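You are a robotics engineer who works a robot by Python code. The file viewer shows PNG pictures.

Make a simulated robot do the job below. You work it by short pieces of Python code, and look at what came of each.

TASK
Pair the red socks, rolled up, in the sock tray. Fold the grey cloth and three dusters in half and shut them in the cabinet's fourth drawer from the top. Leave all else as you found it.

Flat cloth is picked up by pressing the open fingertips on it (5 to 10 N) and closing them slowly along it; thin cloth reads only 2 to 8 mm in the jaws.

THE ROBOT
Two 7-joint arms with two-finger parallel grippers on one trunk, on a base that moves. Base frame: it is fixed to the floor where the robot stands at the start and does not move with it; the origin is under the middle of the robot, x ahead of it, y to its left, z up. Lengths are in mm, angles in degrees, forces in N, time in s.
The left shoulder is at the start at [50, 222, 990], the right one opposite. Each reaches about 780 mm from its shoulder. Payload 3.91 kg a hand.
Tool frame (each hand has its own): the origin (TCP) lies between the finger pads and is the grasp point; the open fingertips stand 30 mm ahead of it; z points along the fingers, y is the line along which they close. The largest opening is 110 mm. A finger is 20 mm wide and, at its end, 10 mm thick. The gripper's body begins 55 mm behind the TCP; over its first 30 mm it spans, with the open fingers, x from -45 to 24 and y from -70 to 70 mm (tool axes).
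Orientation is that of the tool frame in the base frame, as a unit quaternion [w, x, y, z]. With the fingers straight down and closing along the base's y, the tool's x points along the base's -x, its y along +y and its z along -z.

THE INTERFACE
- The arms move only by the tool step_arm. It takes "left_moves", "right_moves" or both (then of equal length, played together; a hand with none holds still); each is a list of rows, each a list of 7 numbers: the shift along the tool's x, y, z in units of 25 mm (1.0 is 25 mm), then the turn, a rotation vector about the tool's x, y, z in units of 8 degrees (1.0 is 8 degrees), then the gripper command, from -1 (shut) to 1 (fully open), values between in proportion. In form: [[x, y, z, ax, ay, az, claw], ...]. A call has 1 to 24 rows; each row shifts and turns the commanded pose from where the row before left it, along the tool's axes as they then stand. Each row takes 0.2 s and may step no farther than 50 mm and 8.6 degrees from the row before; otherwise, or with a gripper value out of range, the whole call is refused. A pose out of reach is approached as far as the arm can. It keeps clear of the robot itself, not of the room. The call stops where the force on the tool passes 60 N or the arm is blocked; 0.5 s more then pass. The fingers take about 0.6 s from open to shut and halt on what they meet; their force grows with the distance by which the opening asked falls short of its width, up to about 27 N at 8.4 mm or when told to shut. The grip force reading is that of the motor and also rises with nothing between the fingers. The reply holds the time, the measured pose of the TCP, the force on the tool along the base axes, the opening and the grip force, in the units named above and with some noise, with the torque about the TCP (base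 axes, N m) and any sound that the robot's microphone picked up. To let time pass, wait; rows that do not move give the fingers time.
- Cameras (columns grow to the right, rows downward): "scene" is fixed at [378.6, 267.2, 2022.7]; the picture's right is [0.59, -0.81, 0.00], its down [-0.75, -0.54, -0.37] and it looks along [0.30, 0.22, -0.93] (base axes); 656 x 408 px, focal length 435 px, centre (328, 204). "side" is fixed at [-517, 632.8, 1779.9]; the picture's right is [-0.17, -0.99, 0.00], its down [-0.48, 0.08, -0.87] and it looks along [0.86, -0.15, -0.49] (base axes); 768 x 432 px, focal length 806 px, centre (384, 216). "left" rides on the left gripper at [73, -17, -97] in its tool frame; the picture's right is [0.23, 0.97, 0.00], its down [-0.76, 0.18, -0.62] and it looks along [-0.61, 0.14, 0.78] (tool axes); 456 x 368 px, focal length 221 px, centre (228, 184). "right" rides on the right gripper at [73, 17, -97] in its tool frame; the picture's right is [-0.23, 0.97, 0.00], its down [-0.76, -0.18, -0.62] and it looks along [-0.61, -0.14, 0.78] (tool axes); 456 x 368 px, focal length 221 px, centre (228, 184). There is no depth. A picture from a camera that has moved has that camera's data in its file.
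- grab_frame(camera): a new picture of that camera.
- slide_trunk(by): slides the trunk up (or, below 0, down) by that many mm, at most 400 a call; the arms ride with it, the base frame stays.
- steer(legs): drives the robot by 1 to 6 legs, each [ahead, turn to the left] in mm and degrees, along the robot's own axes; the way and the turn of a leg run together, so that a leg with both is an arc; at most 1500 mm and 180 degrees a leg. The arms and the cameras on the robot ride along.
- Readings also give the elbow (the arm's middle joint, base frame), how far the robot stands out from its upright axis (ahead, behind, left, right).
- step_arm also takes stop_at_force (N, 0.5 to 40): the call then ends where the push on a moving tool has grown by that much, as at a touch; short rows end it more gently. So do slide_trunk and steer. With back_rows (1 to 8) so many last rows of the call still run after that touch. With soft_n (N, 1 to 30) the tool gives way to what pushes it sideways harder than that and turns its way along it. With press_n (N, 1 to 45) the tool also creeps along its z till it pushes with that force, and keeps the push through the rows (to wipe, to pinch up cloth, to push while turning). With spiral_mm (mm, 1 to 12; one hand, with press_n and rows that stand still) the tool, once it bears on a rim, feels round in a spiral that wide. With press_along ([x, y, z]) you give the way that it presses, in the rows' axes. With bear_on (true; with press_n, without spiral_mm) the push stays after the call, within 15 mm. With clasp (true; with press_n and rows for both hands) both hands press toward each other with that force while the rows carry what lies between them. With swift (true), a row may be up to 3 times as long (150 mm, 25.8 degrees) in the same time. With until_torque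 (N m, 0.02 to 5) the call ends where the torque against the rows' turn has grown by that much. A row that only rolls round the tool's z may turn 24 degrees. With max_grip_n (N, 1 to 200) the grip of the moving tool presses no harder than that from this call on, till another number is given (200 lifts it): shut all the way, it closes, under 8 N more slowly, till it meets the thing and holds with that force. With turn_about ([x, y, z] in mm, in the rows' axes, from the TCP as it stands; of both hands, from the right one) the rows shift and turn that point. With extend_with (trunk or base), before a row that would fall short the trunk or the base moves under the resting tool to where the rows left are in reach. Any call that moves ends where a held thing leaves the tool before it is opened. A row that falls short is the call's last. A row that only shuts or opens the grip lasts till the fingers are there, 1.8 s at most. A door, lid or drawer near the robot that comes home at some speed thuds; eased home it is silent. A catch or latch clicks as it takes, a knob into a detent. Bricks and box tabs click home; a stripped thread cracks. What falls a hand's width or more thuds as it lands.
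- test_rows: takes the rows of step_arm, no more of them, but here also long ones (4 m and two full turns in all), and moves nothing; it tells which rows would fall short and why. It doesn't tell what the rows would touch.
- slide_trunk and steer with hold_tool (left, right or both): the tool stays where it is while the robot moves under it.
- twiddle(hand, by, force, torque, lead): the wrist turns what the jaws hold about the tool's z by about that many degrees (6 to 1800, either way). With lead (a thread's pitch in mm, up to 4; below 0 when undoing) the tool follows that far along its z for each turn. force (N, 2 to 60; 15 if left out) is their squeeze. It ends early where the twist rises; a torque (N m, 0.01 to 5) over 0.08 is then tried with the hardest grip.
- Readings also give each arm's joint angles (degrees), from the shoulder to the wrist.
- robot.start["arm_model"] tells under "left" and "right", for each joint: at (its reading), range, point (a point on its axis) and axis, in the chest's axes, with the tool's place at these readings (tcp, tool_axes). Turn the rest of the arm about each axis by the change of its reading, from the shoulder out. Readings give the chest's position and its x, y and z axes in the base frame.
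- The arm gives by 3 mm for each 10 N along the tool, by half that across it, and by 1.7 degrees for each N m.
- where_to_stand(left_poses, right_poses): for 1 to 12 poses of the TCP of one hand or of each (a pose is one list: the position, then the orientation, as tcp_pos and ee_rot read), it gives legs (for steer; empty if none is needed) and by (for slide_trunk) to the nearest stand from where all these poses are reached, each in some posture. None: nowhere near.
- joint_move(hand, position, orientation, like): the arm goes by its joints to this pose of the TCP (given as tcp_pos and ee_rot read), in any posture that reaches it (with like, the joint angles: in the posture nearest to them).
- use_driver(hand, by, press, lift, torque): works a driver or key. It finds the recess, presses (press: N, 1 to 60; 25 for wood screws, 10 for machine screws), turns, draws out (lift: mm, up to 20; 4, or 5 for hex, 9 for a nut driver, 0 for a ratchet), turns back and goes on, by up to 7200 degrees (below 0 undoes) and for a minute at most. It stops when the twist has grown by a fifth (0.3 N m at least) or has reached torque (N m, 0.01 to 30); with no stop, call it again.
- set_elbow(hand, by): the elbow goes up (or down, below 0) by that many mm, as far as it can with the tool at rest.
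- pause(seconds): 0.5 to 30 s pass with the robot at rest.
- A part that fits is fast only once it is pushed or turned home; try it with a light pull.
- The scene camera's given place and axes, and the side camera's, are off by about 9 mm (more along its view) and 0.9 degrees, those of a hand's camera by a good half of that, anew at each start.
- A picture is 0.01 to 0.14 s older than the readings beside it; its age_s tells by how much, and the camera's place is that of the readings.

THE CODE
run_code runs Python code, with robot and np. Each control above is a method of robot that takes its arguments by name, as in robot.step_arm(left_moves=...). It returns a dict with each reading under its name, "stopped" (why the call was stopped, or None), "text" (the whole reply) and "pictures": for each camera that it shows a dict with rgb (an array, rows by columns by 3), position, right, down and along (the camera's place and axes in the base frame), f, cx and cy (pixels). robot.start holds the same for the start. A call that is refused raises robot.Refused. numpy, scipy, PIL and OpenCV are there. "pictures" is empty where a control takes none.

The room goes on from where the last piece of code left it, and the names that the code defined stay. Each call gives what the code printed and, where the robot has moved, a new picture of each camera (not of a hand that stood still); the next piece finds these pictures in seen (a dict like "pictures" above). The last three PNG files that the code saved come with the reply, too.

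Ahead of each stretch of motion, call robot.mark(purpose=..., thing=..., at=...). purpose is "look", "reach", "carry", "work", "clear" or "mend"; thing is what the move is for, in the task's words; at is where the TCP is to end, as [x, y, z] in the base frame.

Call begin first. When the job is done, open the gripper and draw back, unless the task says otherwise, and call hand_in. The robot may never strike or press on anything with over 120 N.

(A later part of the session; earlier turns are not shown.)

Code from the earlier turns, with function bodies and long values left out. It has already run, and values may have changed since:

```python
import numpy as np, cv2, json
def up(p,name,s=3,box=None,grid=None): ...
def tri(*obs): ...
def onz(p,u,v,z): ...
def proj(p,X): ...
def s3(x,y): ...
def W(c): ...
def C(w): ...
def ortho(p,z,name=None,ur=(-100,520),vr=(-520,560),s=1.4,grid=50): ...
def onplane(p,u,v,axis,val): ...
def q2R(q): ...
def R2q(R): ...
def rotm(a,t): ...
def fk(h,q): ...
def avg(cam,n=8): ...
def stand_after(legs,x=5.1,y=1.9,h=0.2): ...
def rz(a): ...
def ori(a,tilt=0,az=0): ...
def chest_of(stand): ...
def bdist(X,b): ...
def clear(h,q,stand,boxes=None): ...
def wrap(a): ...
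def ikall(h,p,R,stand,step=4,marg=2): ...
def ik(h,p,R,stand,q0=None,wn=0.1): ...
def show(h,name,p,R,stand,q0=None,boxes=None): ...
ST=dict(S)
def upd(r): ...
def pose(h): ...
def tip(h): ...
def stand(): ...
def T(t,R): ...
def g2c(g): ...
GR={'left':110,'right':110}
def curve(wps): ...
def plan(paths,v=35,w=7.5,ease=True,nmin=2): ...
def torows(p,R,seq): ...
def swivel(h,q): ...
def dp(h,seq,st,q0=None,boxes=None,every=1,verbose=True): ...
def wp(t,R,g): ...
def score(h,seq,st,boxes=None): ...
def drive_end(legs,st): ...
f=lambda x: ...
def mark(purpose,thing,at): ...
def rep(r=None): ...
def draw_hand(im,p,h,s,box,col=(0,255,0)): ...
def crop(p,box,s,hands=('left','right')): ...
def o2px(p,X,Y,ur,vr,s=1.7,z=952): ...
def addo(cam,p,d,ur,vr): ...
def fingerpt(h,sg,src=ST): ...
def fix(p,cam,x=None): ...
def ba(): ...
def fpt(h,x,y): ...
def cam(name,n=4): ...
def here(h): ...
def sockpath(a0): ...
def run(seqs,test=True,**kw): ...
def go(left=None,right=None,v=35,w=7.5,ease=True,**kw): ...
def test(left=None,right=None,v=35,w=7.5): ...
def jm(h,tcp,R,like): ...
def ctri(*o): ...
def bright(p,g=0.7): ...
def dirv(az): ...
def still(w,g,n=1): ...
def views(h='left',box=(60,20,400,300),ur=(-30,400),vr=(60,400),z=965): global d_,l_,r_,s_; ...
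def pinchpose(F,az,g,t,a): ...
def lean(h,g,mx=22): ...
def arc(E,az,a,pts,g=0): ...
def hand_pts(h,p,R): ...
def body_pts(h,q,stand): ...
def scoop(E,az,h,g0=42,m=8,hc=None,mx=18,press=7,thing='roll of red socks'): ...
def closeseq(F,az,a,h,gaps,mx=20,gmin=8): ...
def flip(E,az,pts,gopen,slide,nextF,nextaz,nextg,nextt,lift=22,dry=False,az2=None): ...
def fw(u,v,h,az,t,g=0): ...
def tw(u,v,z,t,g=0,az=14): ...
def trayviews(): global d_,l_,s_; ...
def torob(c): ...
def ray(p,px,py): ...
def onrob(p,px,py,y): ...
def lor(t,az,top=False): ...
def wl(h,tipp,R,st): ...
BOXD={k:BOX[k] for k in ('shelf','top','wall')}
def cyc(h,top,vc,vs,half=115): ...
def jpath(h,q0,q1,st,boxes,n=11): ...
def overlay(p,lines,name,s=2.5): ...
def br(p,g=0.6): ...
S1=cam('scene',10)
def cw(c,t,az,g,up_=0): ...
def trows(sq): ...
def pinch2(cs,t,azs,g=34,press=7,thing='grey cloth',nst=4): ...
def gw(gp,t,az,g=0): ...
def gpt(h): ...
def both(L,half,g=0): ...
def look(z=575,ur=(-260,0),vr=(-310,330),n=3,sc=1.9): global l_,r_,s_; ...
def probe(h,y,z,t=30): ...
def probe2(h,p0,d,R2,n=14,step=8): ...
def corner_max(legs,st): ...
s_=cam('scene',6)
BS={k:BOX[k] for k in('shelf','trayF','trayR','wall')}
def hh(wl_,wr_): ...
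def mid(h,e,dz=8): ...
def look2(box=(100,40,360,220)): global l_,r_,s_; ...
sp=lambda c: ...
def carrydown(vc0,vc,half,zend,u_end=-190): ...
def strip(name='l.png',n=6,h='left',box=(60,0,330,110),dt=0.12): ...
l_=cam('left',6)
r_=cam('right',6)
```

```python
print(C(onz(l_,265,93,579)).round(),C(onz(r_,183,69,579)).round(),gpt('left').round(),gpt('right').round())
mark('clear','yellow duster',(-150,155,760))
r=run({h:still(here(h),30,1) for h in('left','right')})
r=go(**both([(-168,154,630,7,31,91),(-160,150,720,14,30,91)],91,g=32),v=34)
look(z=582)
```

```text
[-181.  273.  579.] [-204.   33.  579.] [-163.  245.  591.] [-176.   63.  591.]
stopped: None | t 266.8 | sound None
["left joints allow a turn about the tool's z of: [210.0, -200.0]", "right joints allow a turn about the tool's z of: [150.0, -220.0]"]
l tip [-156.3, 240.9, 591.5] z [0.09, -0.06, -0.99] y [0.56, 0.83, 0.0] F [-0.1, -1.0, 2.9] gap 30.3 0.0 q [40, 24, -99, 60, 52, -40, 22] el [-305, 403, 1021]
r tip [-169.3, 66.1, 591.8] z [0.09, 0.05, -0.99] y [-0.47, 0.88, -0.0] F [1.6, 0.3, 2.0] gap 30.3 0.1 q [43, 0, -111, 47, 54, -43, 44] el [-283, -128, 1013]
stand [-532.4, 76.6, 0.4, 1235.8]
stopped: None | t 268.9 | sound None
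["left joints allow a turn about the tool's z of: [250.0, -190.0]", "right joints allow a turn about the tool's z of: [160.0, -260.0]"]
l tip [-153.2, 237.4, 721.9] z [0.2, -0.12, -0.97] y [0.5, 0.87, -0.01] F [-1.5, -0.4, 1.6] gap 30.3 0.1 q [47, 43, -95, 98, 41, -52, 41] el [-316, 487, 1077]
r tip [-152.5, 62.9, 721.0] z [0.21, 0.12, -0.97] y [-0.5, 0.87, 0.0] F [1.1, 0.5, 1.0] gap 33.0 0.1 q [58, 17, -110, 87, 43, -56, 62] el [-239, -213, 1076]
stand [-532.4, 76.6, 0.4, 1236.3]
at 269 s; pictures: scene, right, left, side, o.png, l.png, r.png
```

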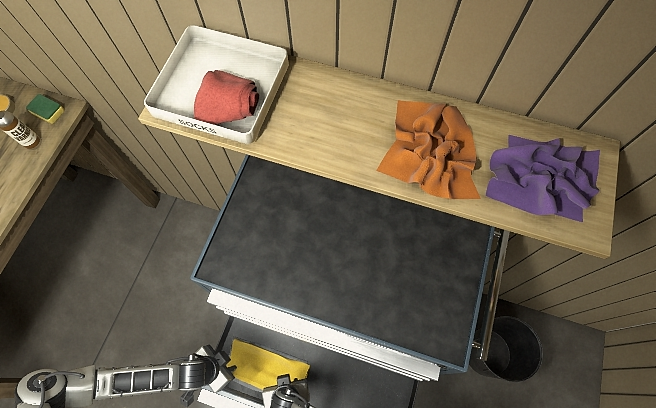

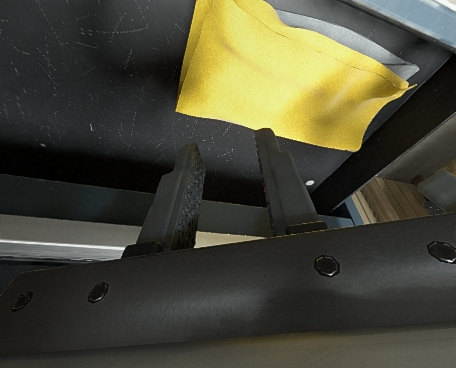

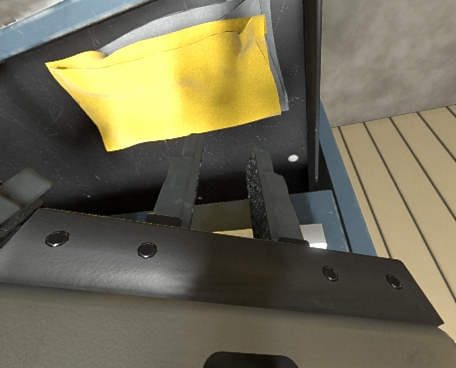

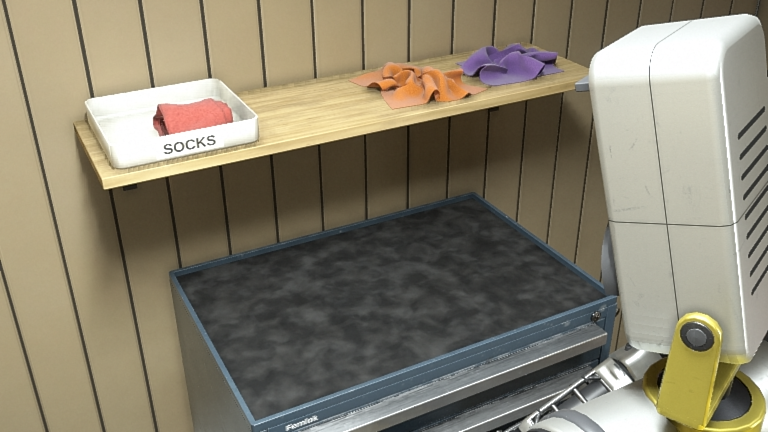

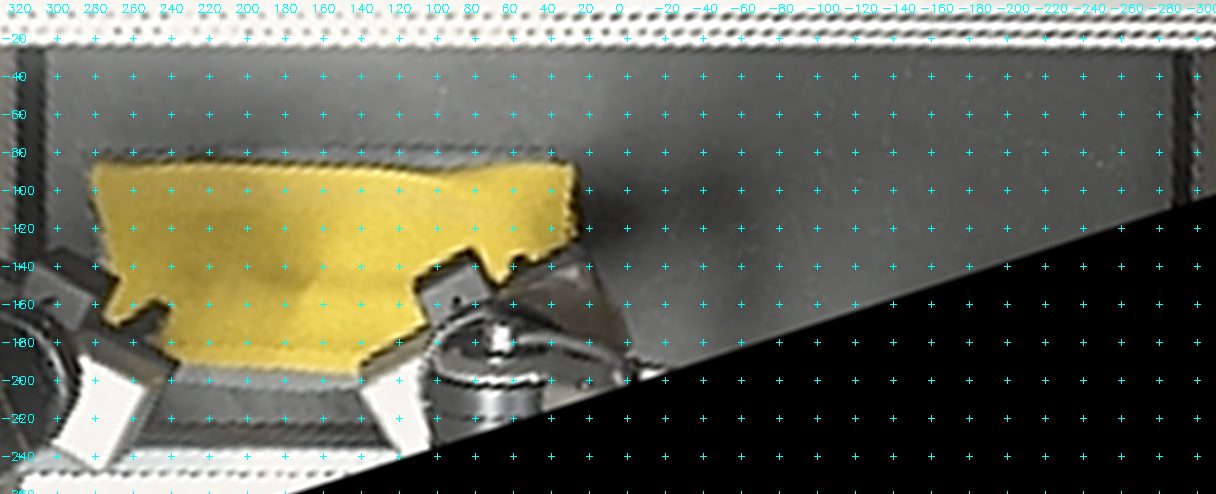

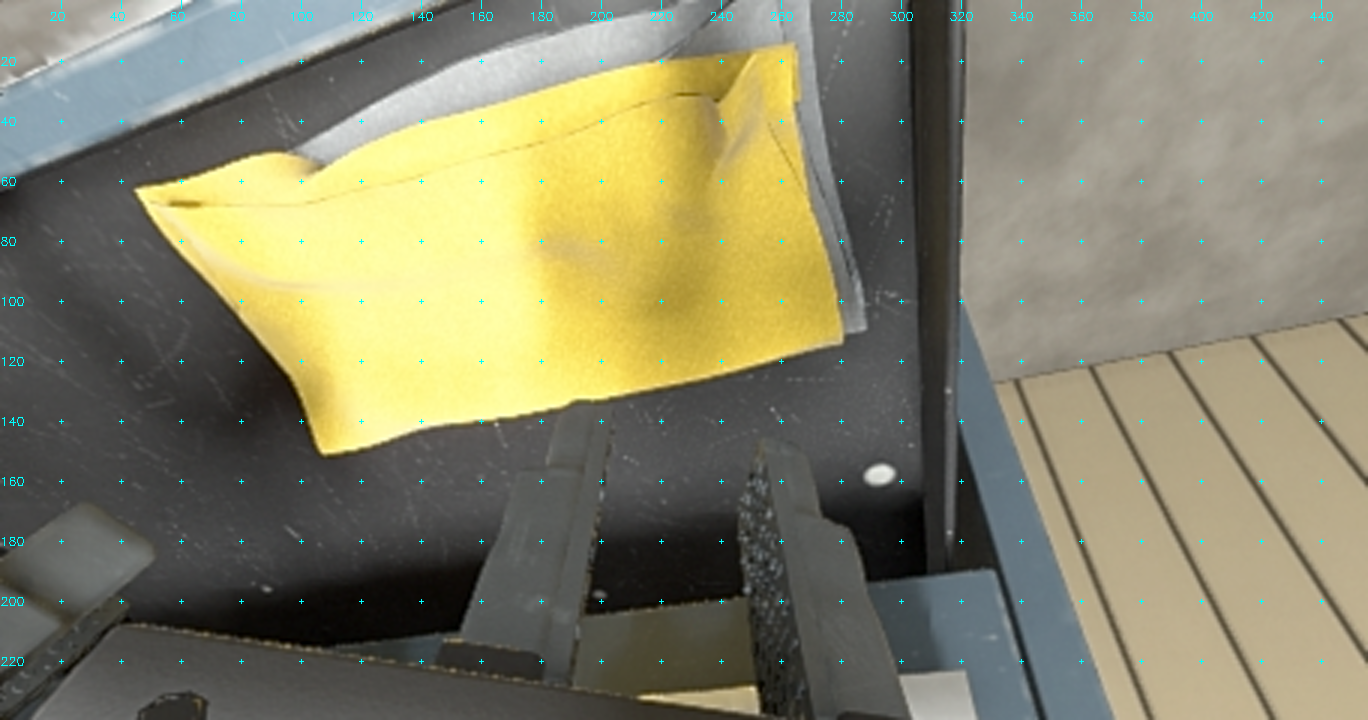

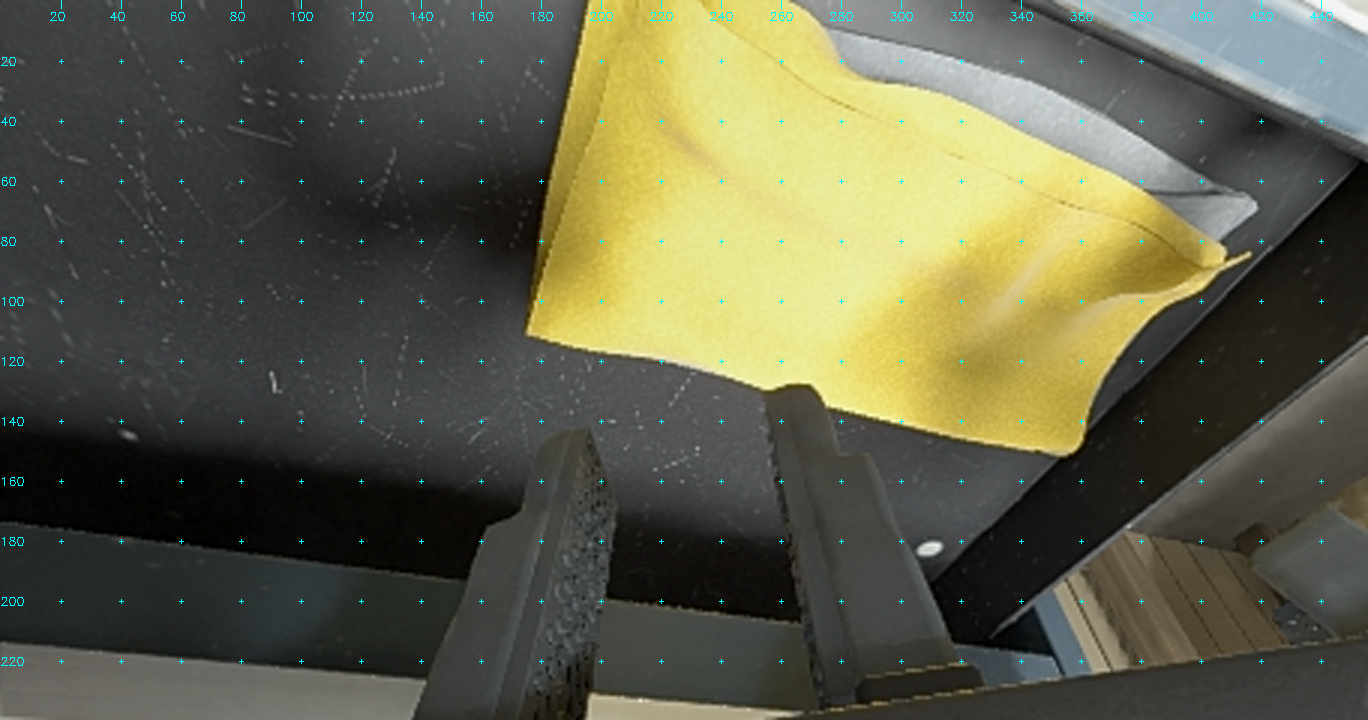

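```python
print('room corner',C(onz(S1,604,331,0)).round())
for legs in ([[0,-95],[255,0],[90,94.6],[60,0]],[[0,-98],[235,0],[120,97.6],[55,0]],[[0,-100],[225,0],[130,99.6],[60,0]]):
    print(corner_max(legs[:-1],stand()),corner_max(legs,stand()))
ortho(S1,1291,'o.png',(210,460),(-430,0),3.2,grid=10)
vc=stand()[1]+60
P_=both([(-150,148,900,20,30,90),(-115,142,1120,32,28,88),(-60,vc,1270,46,26,86),(-10,vc,1340,53,25,84)],90,g=32)
sq=plan({h:[here(h)]+P_[h] for h in P_},v=46,w=8)
for h in sq: dp(h,sq[h],stand(),np.array(ST[h+'_joint angles']),BOXD,every=4)
trows(sq)
```

```text
room corner [  463. -1136.     0.]
(array([-498.6, -236.4,   -0. ]), -294) (array([-438.6, -236.5,   -0. ]), -289)
(array([-493.8, -236.1,   -0. ]), -294) (array([-438.8, -236.1,   -0. ]), -289)
(array([-496.3, -232.5,   -0. ]), -294) (array([-436.3, -232.5,   -0. ]), -286)
0 [-159, 241, 778] [46, 45, -90, 103, 41, -56, 40] sw 85 {}
4 [-150, 239, 959] [69, 57, -89, 128, 56, -69, 45] sw 88 {}
8 [-125, 235, 1140] [101, 59, -87, 131, 80, -73, 46] sw 90 {}
12 [-67, 229, 1311] [123, 54, -88, 113, 91, -70, 40] sw 90 {}
14 [-27, 229, 1364] [126, 49, -89, 102, 92, -67, 35] sw 90 {}
max joint step 8.0 min clear {'shelf': (279, 14), 'top': (96, 0), 'wall': (483, 14), 'handles': (64, 0), 'blue': (710, 0), 'dfront': (172, 0), 'dL': (185, 0), 'dR': (494, 0), 'dfloor': (253, 0)}
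0 [-159, 59, 777] [59, 19, -107, 93, 43, -59, 62] sw 86 {}
4 [-150, 56, 959] [73, 28, -93, 119, 52, -78, 64] sw 82 {}
8 [-125, 50, 1140] [98, 32, -84, 123, 73, -81, 66] sw 91 {}
12 [-67, 44, 1311] [117, 33, -81, 108, 81, -77, 56] sw 95 {}
14 [-27, 45, 1364] [120, 30, -81, 97, 81, -73, 49] sw 94 {}
max joint step 8.0 min clear {'shelf': (279, 14), 'top': (96, 0), 'wall': (483, 14), 'handles': (64, 0), 'blue': (344, 2), 'dfront': (171, 0), 'dL': (267, 0), 'dR': (323, 0), 'dfloor': (252, 0)}
15 rows: every row is in reach
at 269 s; pictures: scene, side, o.png
```

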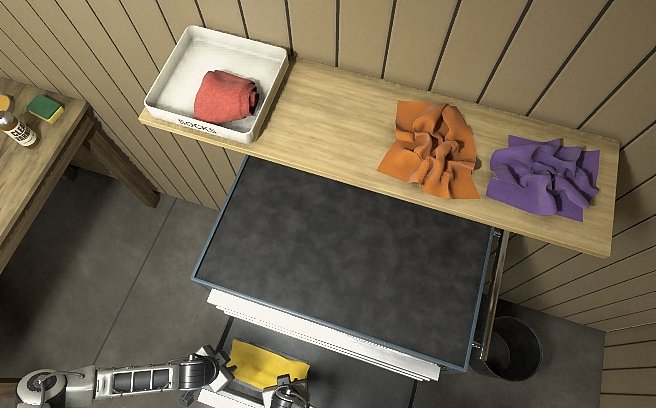

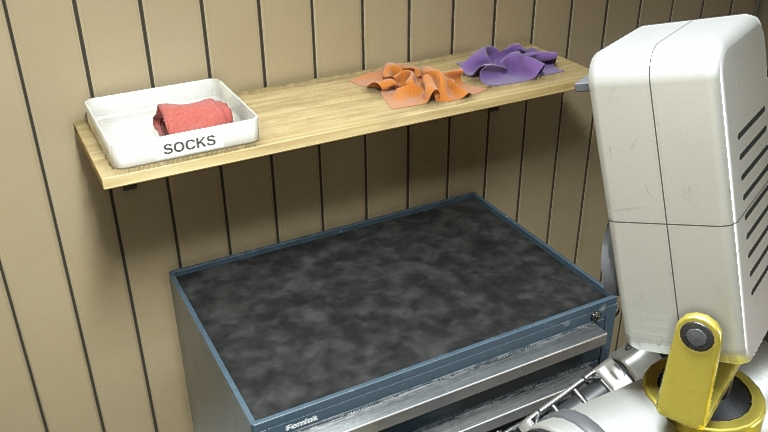

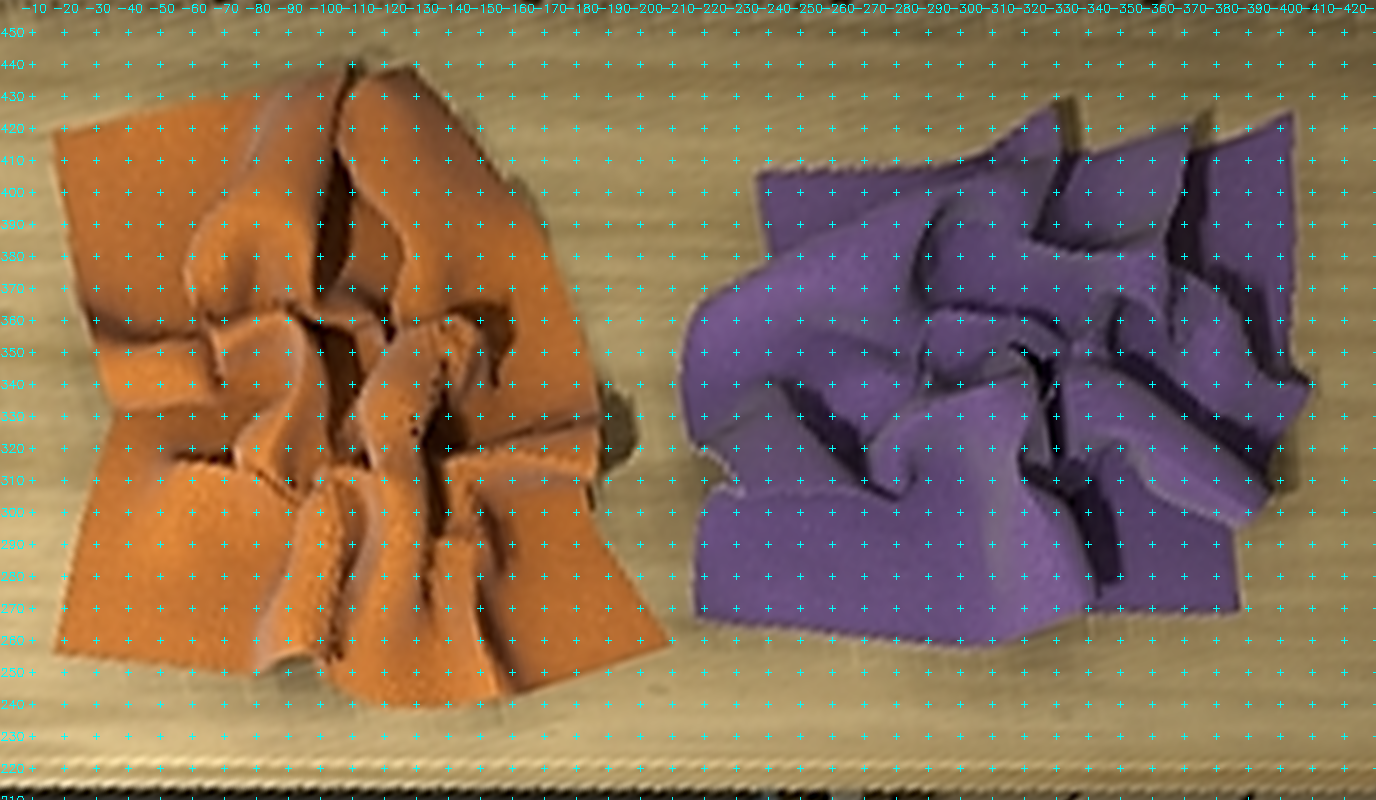

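```python
mark('reach','orange duster',(250,-110,1325))
r=run(sq)
legs=[[-30,-97],[258,0],[115,96.6]]
print(corner_max(legs,stand()))
if r and not r['stopped']:
    r=robot.steer(legs=legs);rep(r)
    st=stand()
    oL=np.array([275,-41,1291]);oR=np.array([270,-179,1291]);pL=np.array([288,-240,1291]);pR=np.array([290,-365,1291])
    s2=drive_end([[-437-st[0],0]],st);s2=(s2[0],s2[1],s2[2],st[3]);print(s2)
    for nm,h,c,az in (('oL','left',oL,-25),('oR','right',oR,26),('pL','left',pL,-25),('pR','right',pR,25)):
        print(nm,[round(wl(h,cw(c,t,az,32,u_)[0]+30*lor(t,az)[:,2],lor(t,az),s2)) for t in (50,53,56,59) for u_ in (20,)])
```

```text
stopped: None | t 272.4 | sound None
["left joints allow a turn about the tool's z of: [200.0, -140.0]", "right joints allow a turn about the tool's z of: [150.0, -220.0]"]
l tip [-9.1, 215.8, 1347.5] z [0.72, -0.34, -0.6] y [0.43, 0.9, 0.0] F [-0.7, -0.5, 2.3] gap 30.3 0.0 q [104, 44, -58, 102, 79, -84, 33] el [-267, 494, 1300]
r tip [-5.8, 54.6, 1347.0] z [0.72, 0.34, -0.61] y [-0.42, 0.91, -0.0] F [2.1, 0.8, -0.4] gap 33.0 0.0 q [112, 28, -70, 97, 75, -82, 47] el [-230, -265, 1345]
stand [-532.5, 76.7, 0.4, 1236.1]
(array([-512.3, -235.9,   -0. ]), -308)
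stopped: None | t 282.5 | sound None
l tip [16.0, -93.0, 1346.8] z [0.73, -0.33, -0.6] y [0.42, 0.91, 0.0] F [-0.1, -1.5, 3.2] gap 30.3 0.0 q [105, 44, -59, 102, 80, -83, 34] el [-248, 184, 1302]
r tip [20.5, -254.3, 1346.1] z [0.72, 0.35, -0.6] y [-0.44, 0.9, 0.0] F [1.0, 0.8, 2.0] gap 33.0 0.1 q [112, 28, -69, 97, 75, -81, 47] el [-200, -577, 1342]
stand [-506.0, -238.2, 1.1, 1234.9]
(np.float64(-437.0116611256107), np.float64(-236.90520435122914), np.float64(1.0535885964901879), np.float64(1234.9))
oL [567, 558, 549, 540]
oR [593, 582, 572, 563]
pL [599, 589, 579, 569]
pR [573, 563, 553, 544]
at 282 s; pictures: scene, right, left, side
```

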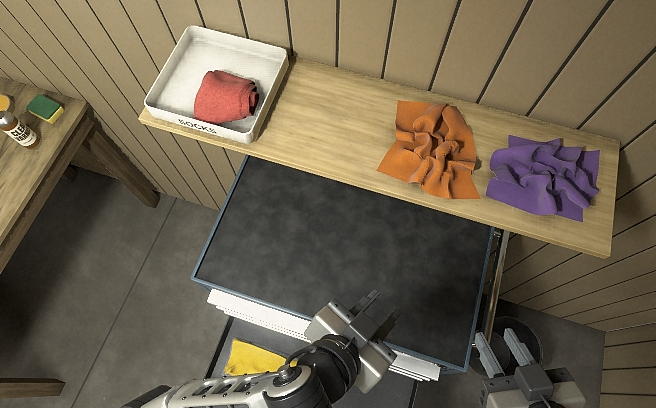

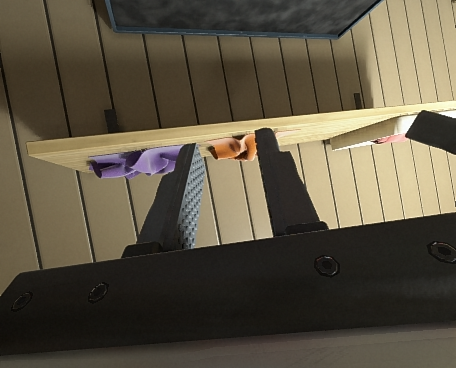

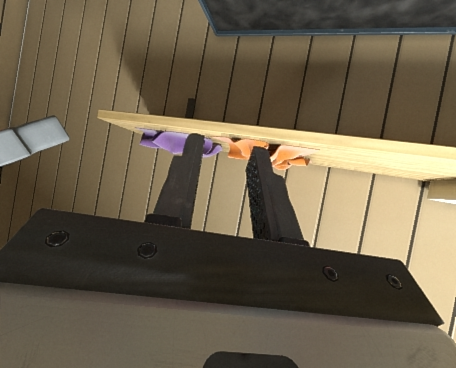

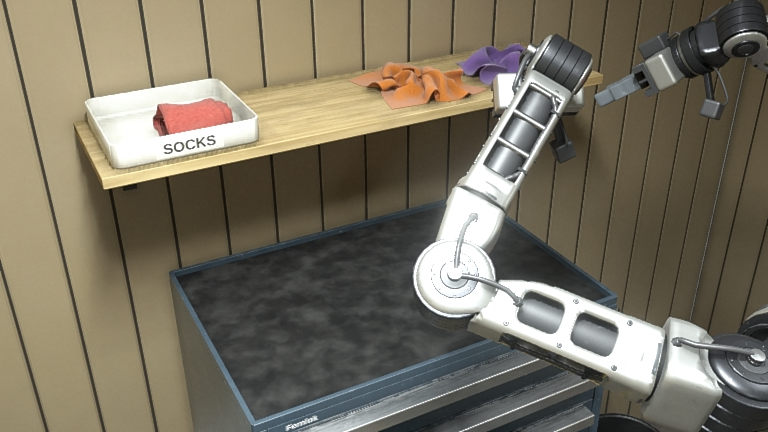

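```python
r=robot.steer(legs=[[67,2]]);rep(r)
a_=cw(oL,54,-26,32,20);b_=cw(oR,54,28,32,20)
print('hh',hh(a_,b_))
for h,w in (('left',a_),('right',b_)): show(h,'',w[0],w[1],stand(),np.array(ST[h+'_joint angles']),BS)
mark('reach','orange duster',cw(oL,54,-26,32)[0])
r=go(left=[mid('left',a_),a_],right=[mid('right',b_),b_],v=36)
look2();ortho(s_,1291,'o.png',(160,460),(-300,40),3,grid=20)
```

```text
stopped: None | t 283.8 | sound None
l tip [78.9, -73.1, 1346.3] z [0.74, -0.31, -0.6] y [0.38, 0.92, 0.0] F [-1.9, -1.0, 2.5] gap 30.3 0.0 q [105, 44, -59, 102, 80, -83, 34] el [-195, 194, 1302]
r tip [88.7, -233.9, 1346.0] z [0.7, 0.37, -0.6] y [-0.47, 0.89, 0.0] F [1.5, 0.8, 1.4] gap 33.0 0.1 q [112, 28, -69, 97, 75, -81, 47] el [-121, -565, 1343]
stand [-438.0, -236.0, 3.0, 1235.0]
hh 47
l  [103, 19, -60, 40, 80, -67, -9] e 0 elbow [-127, 85, 1307] {'shelf': 61}
r  [107, -2, -70, 33, 72, -62, 12] e 0 elbow [-97, -412, 1329] {'shelf': 61}
stopped: None | t 285.6 | sound None
["left joints allow a turn about the tool's z of: [160.0, -180.0]", "right joints allow a turn about the tool's z of: [160.0, -180.0]"]
l tip [279.4, -43.7, 1319.3] z [0.73, -0.35, -0.59] y [0.44, 0.9, 0.0] F [-1.0, -0.2, 2.0] gap 30.3 0.1 q [102, 19, -59, 40, 78, -68, -10] el [-127, 84, 1306]
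r tip [274.6, -177.1, 1319.9] z [0.71, 0.38, -0.59] y [-0.47, 0.88, 0.0] F [2.5, 0.5, 0.3] gap 33.0 0.1 q [107, -2, -69, 33, 72, -62, 12] el [-97, -411, 1329]
stand [-438.3, -236.1, 3.0, 1235.0]
at 286 s; pictures: scene, right, left, side, l.png, r.png, o.png
```

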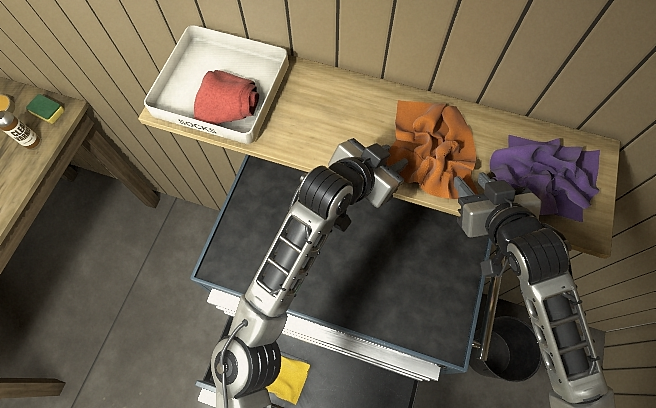

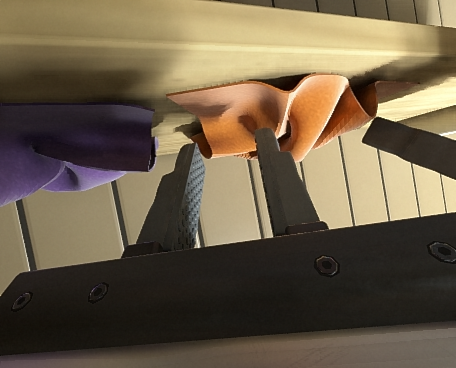

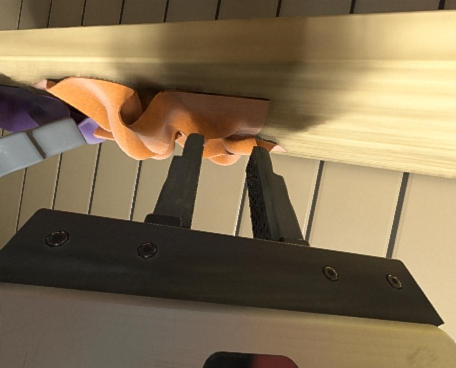

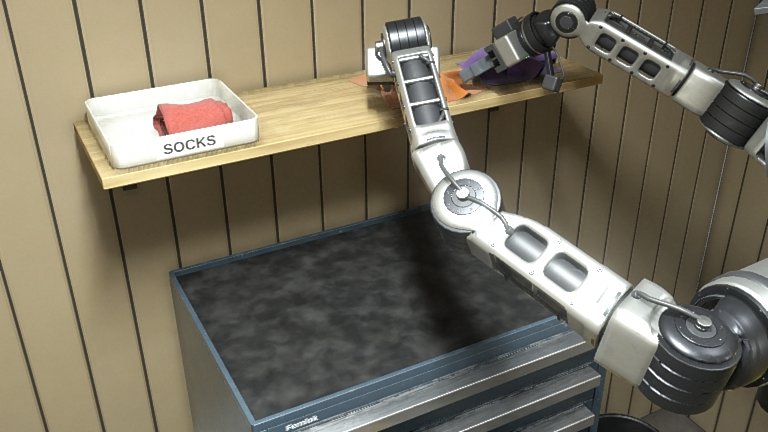

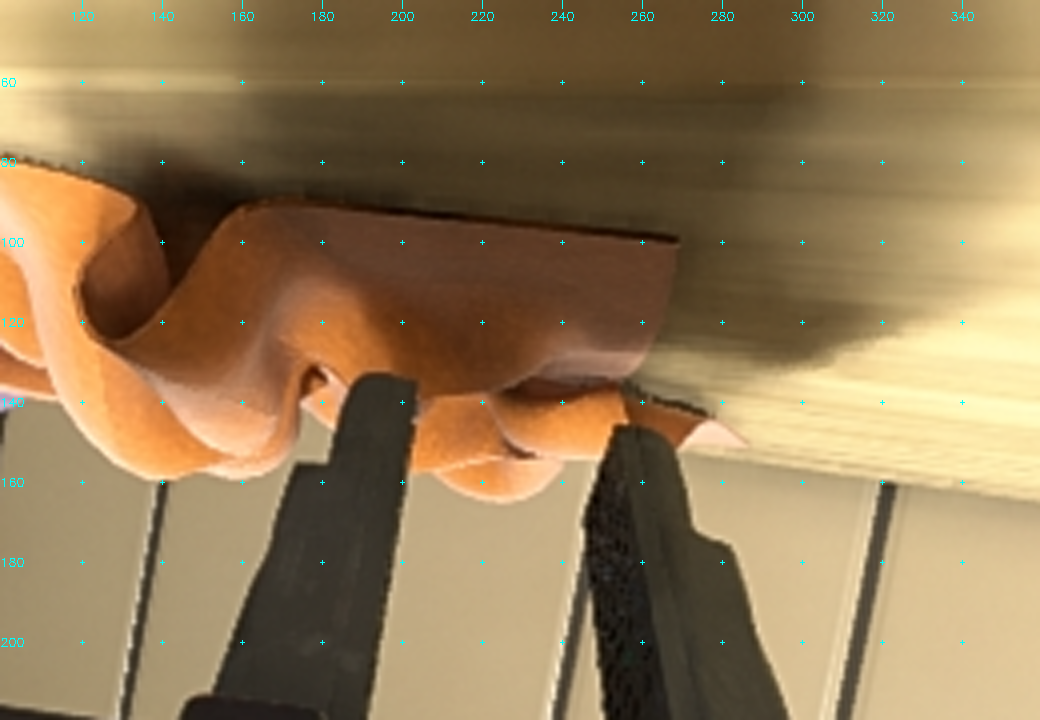

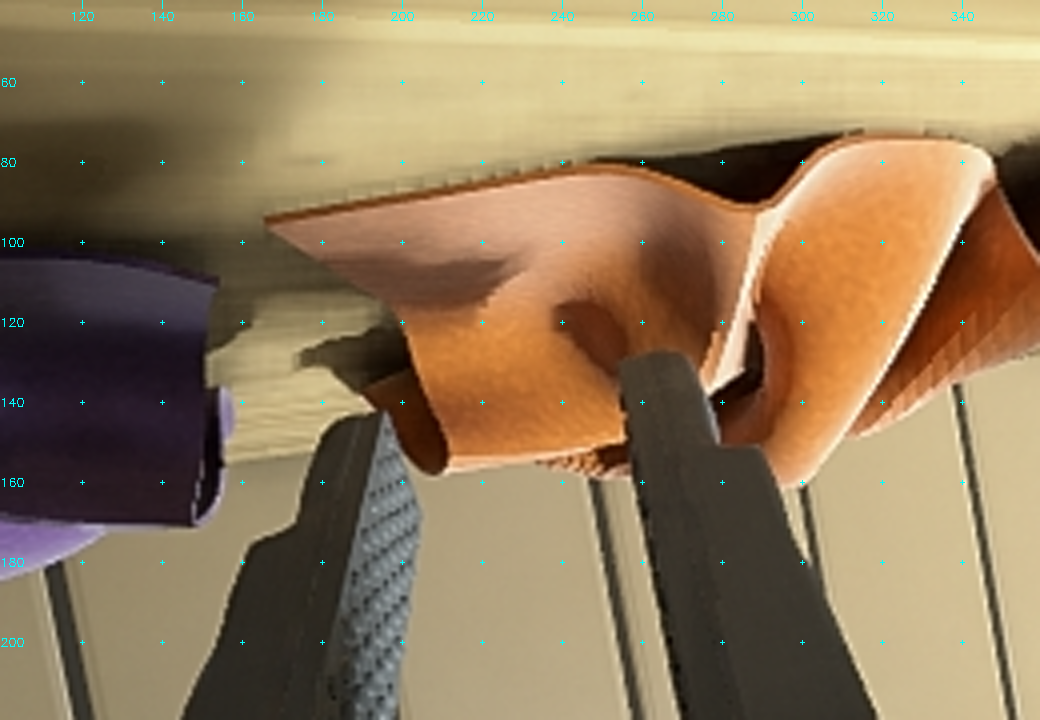

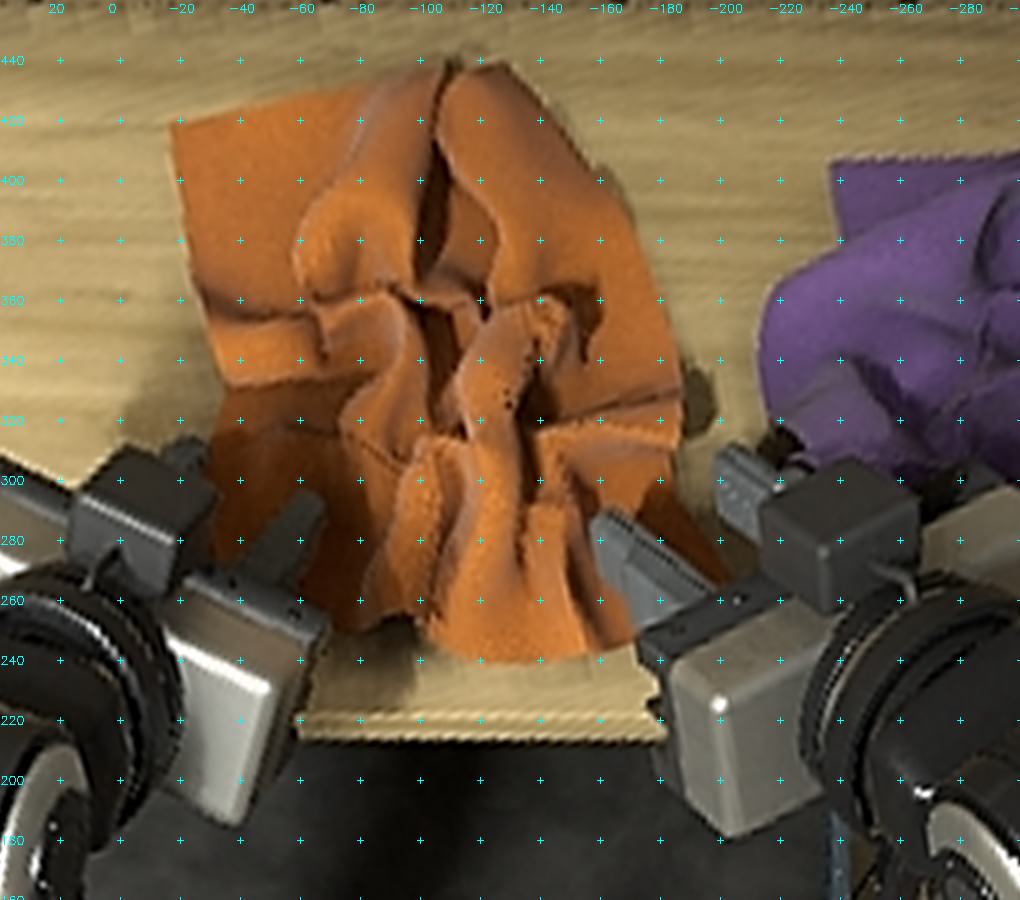

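```python
print(ctri((l_,269,99),(S1,*sp((256,-17,1291)))),ctri((r_,165,94),(S1,*sp((259,-210,1291)))),ctri((r_,154,110),(S1,*sp((267,-217,1291)))))
oL=np.array([275,-42,1290.3]);oR=np.array([268.5,-179.5,1290.3])
r=pinch2({'left':oL,'right':oR},54,{'left':-28,'right':34},g=32,thing='orange duster',nst=3)
look2();ortho(s_,1291,'o.png',(160,460),(-300,40),3,grid=20);print(gpt('left'),gpt('right'))
```

```text
(array([ 255.,  -18., 1292.]), [0.6, 0.6]) (array([ 259., -210., 1291.]), [0.1, 0.1]) (array([ 264., -216., 1296.]), [0.0, 0.0])
stopped: None | t 287.2 | sound None
["left joints allow a turn about the tool's z of: [160.0, -180.0]", "right joints allow a turn about the tool's z of: [170.0, -180.0]"]
l tip [280.8, -44.5, 1300.0] z [0.72, -0.38, -0.58] y [0.46, 0.89, 0.0] F [-1.1, -1.3, 3.9] gap 30.3 0.1 q [100, 21, -61, 43, 81, -65, -10] el [-128, 94, 1295]
r tip [273.9, -176.0, 1299.9] z [0.68, 0.45, -0.58] y [-0.56, 0.83, -0.0] F [2.8, 1.6, 1.4] gap 32.0 0.0 q [103, 1, -67, 38, 74, -60, 6] el [-90, -429, 1312]
stand [-438.4, -236.1, 3.0, 1235.6]
stopped: None | t 294.5 | sound None
["left joints allow a turn about the tool's z of: [160.0, -180.0]", "right joints allow a turn about the tool's z of: [170.0, -180.0]"]
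l tip [279.1, -44.7, 1299.8] z [0.72, -0.38, -0.58] y [0.46, 0.89, 0.0] F [-0.7, -0.8, 6.5] gap 0.0 21.1 q [100, 21, -61, 44, 81, -65, -10] el [-127, 95, 1294]
r tip [272.2, -175.9, 1299.6] z [0.68, 0.46, -0.58] y [-0.56, 0.83, -0.0] F [3.3, 2.2, 7.4] gap 4.8 3.6 q [103, 2, -67, 40, 73, -60, 7] el [-88, -433, 1309]
stand [-439.3, -236.2, 3.0, 1235.6]
[ 275.0032701   -42.49176557 1293.30011194] [ 268.3875263  -178.45836556 1293.10366738]
at 295 s; pictures: scene, right, left, side, l.png, r.png, o.png
```

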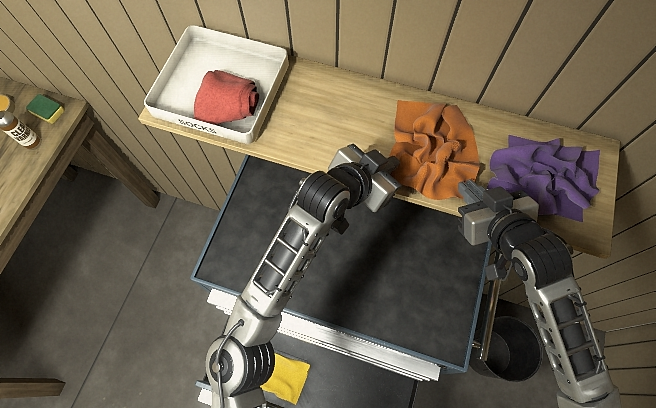

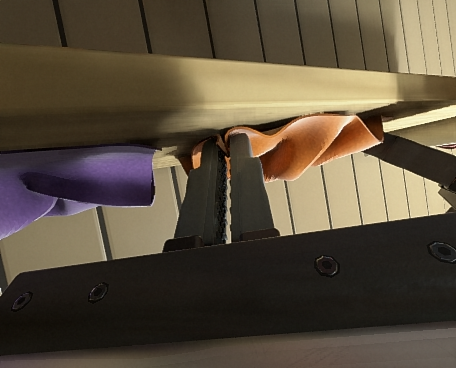

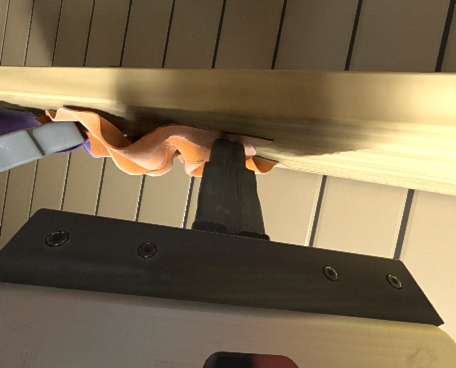

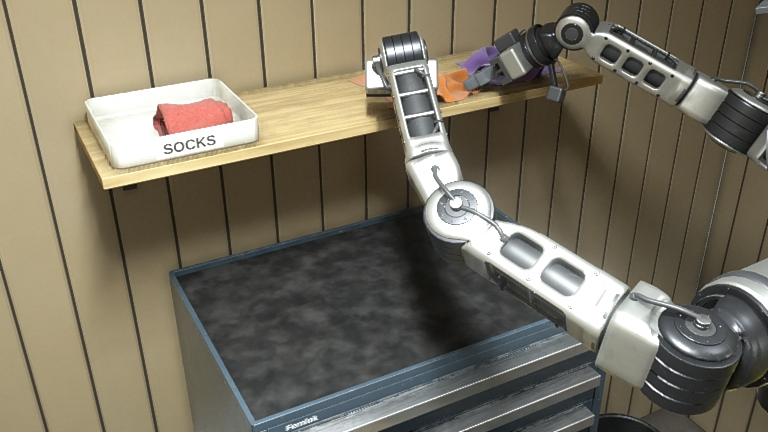

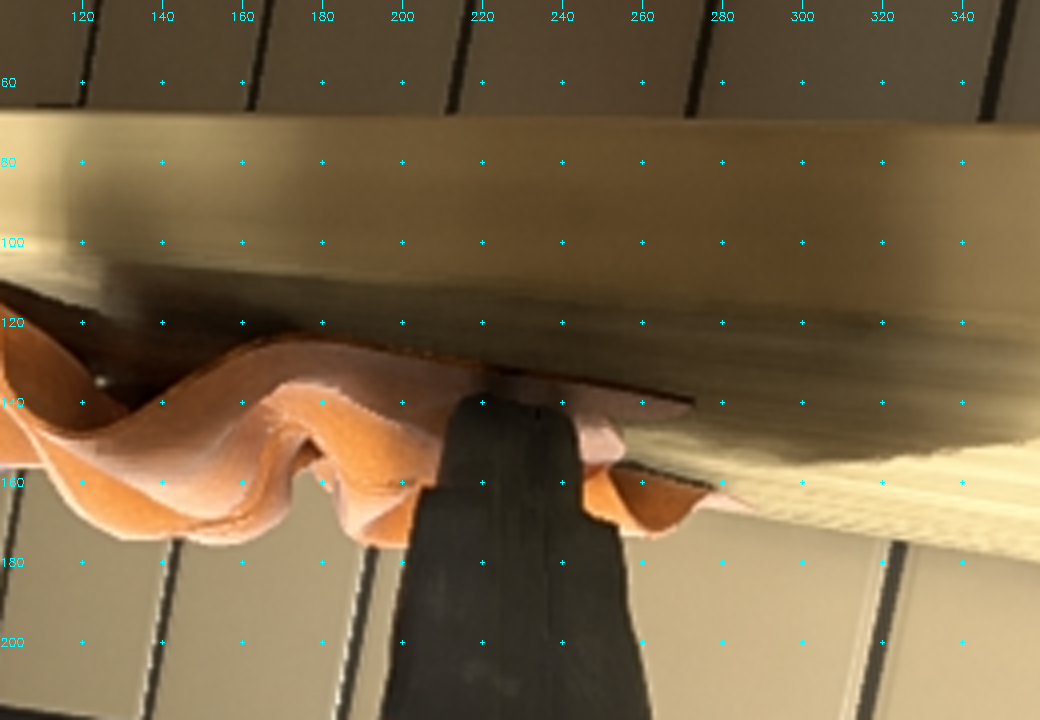

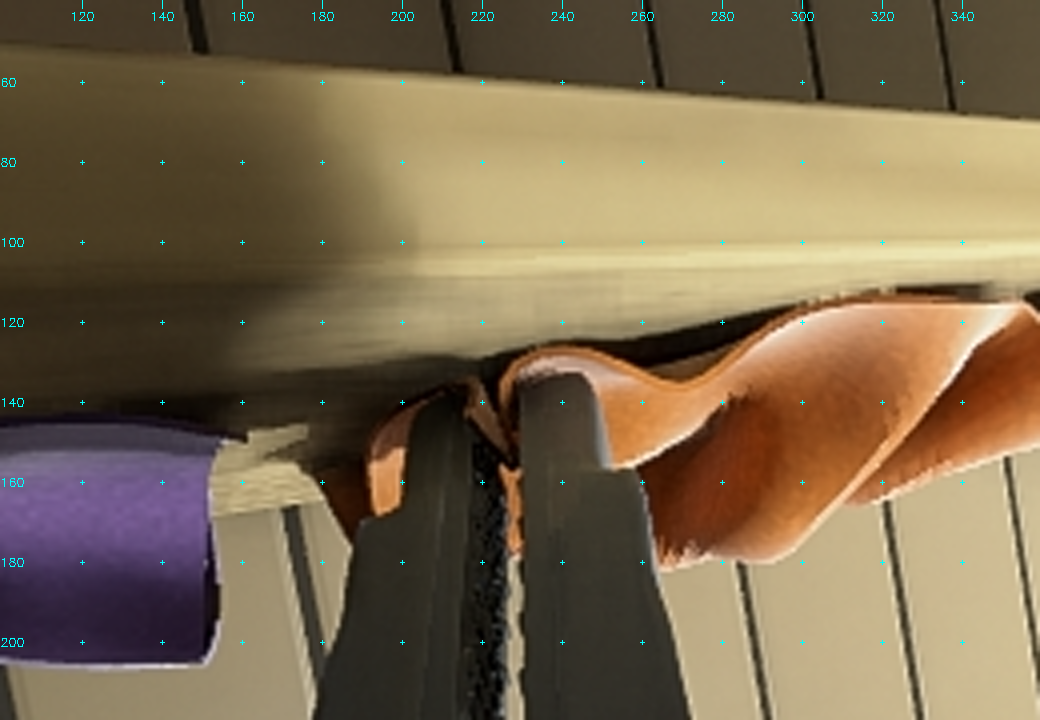

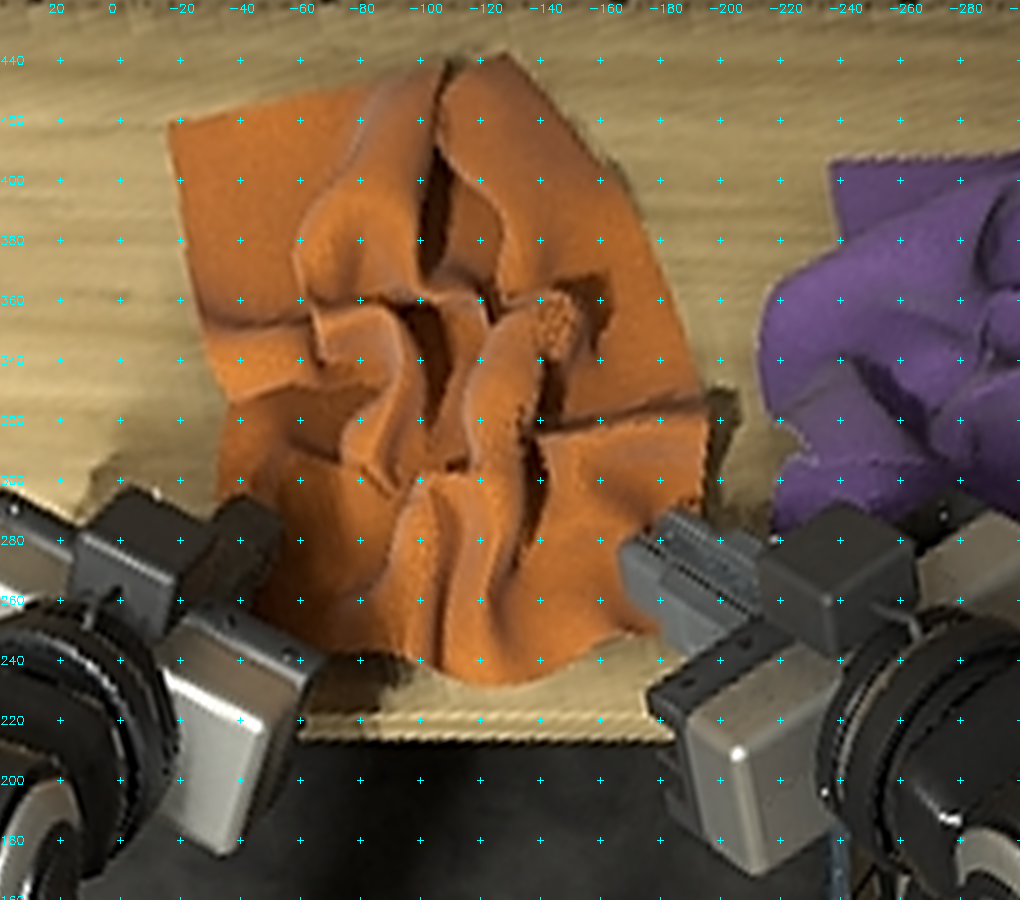

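```python
def repinch(h,c,t,az,g=36,press=10,thing='orange duster'):
    E=cw(c,t,az,g,0.8);mark('mend',thing,E[0])
    w=here(h)
    seq=[(w[0]+[0,0,5],w[1],w[2]),(E[0]+[0,0,5],E[1],g)]+still((E[0]+[0,0,5],E[1]),g,1)+[(E[0]+[0,0,2],E[1],g),E]
    r=run({h:seq})
    pa=[float(x) for x in E[1].T@np.array([0,0,-1.])]
    gaps=[g]*4+[x for x in np.arange(g-5,9,-5)]+[0,0]
    r=robot.step_arm(**{h+'_moves':[[0,0,0,0,0,0,g2c(x)] for x in gaps]},press_n=press,press_along=pa);GR[h]=0;rep(r);return r
r=repinch('left',np.array([274,-40,1290.3]),52,-32)
look2();print(gpt('left'),gpt('right'))
```

```text
stopped: None | t 295.7 | sound None
["left joints allow a turn about the tool's z of: [150.0, -190.0]"]
l tip [279.2, -43.5, 1299.5] z [0.67, -0.42, -0.62] y [0.53, 0.85, -0.0] F [1.1, -1.6, 7.0] gap 36.0 0.0 q [102, 17, -59, 33, 85, -69, -21] el [-123, 75, 1306]
r tip [272.2, -176.0, 1299.7] z [0.68, 0.46, -0.57] y [-0.56, 0.83, -0.0] F [2.9, 2.6, 7.1] gap 4.8 3.1 q [103, 2, -67, 40, 73, -60, 7] el [-88, -433, 1309]
stand [-439.3, -236.2, 3.0, 1235.7]
stopped: None | t 303.9 | sound None
["left joints allow a turn about the tool's z of: [150.0, -190.0]"]
l tip [278.6, -43.4, 1299.4] z [0.67, -0.42, -0.61] y [0.54, 0.84, 0.0] F [1.6, -0.8, 9.8] gap 2.7 6.5 q [102, 18, -58, 34, 84, -69, -21] el [-123, 78, 1304]
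r tip [272.0, -176.0, 1299.7] z [0.68, 0.46, -0.57] y [-0.56, 0.83, -0.0] F [2.8, 2.7, 7.2] gap 4.8 3.7 q [103, 2, -67, 40, 73, -60, 7] el [-88, -433, 1309]
stand [-439.5, -236.2, 3.0, 1235.6]
[ 274.44520163  -40.7254032  1293.1068623 ] [ 268.18114961 -178.58638847 1293.13554365]
at 304 s; pictures: scene, left, side, l.png, r.png
```

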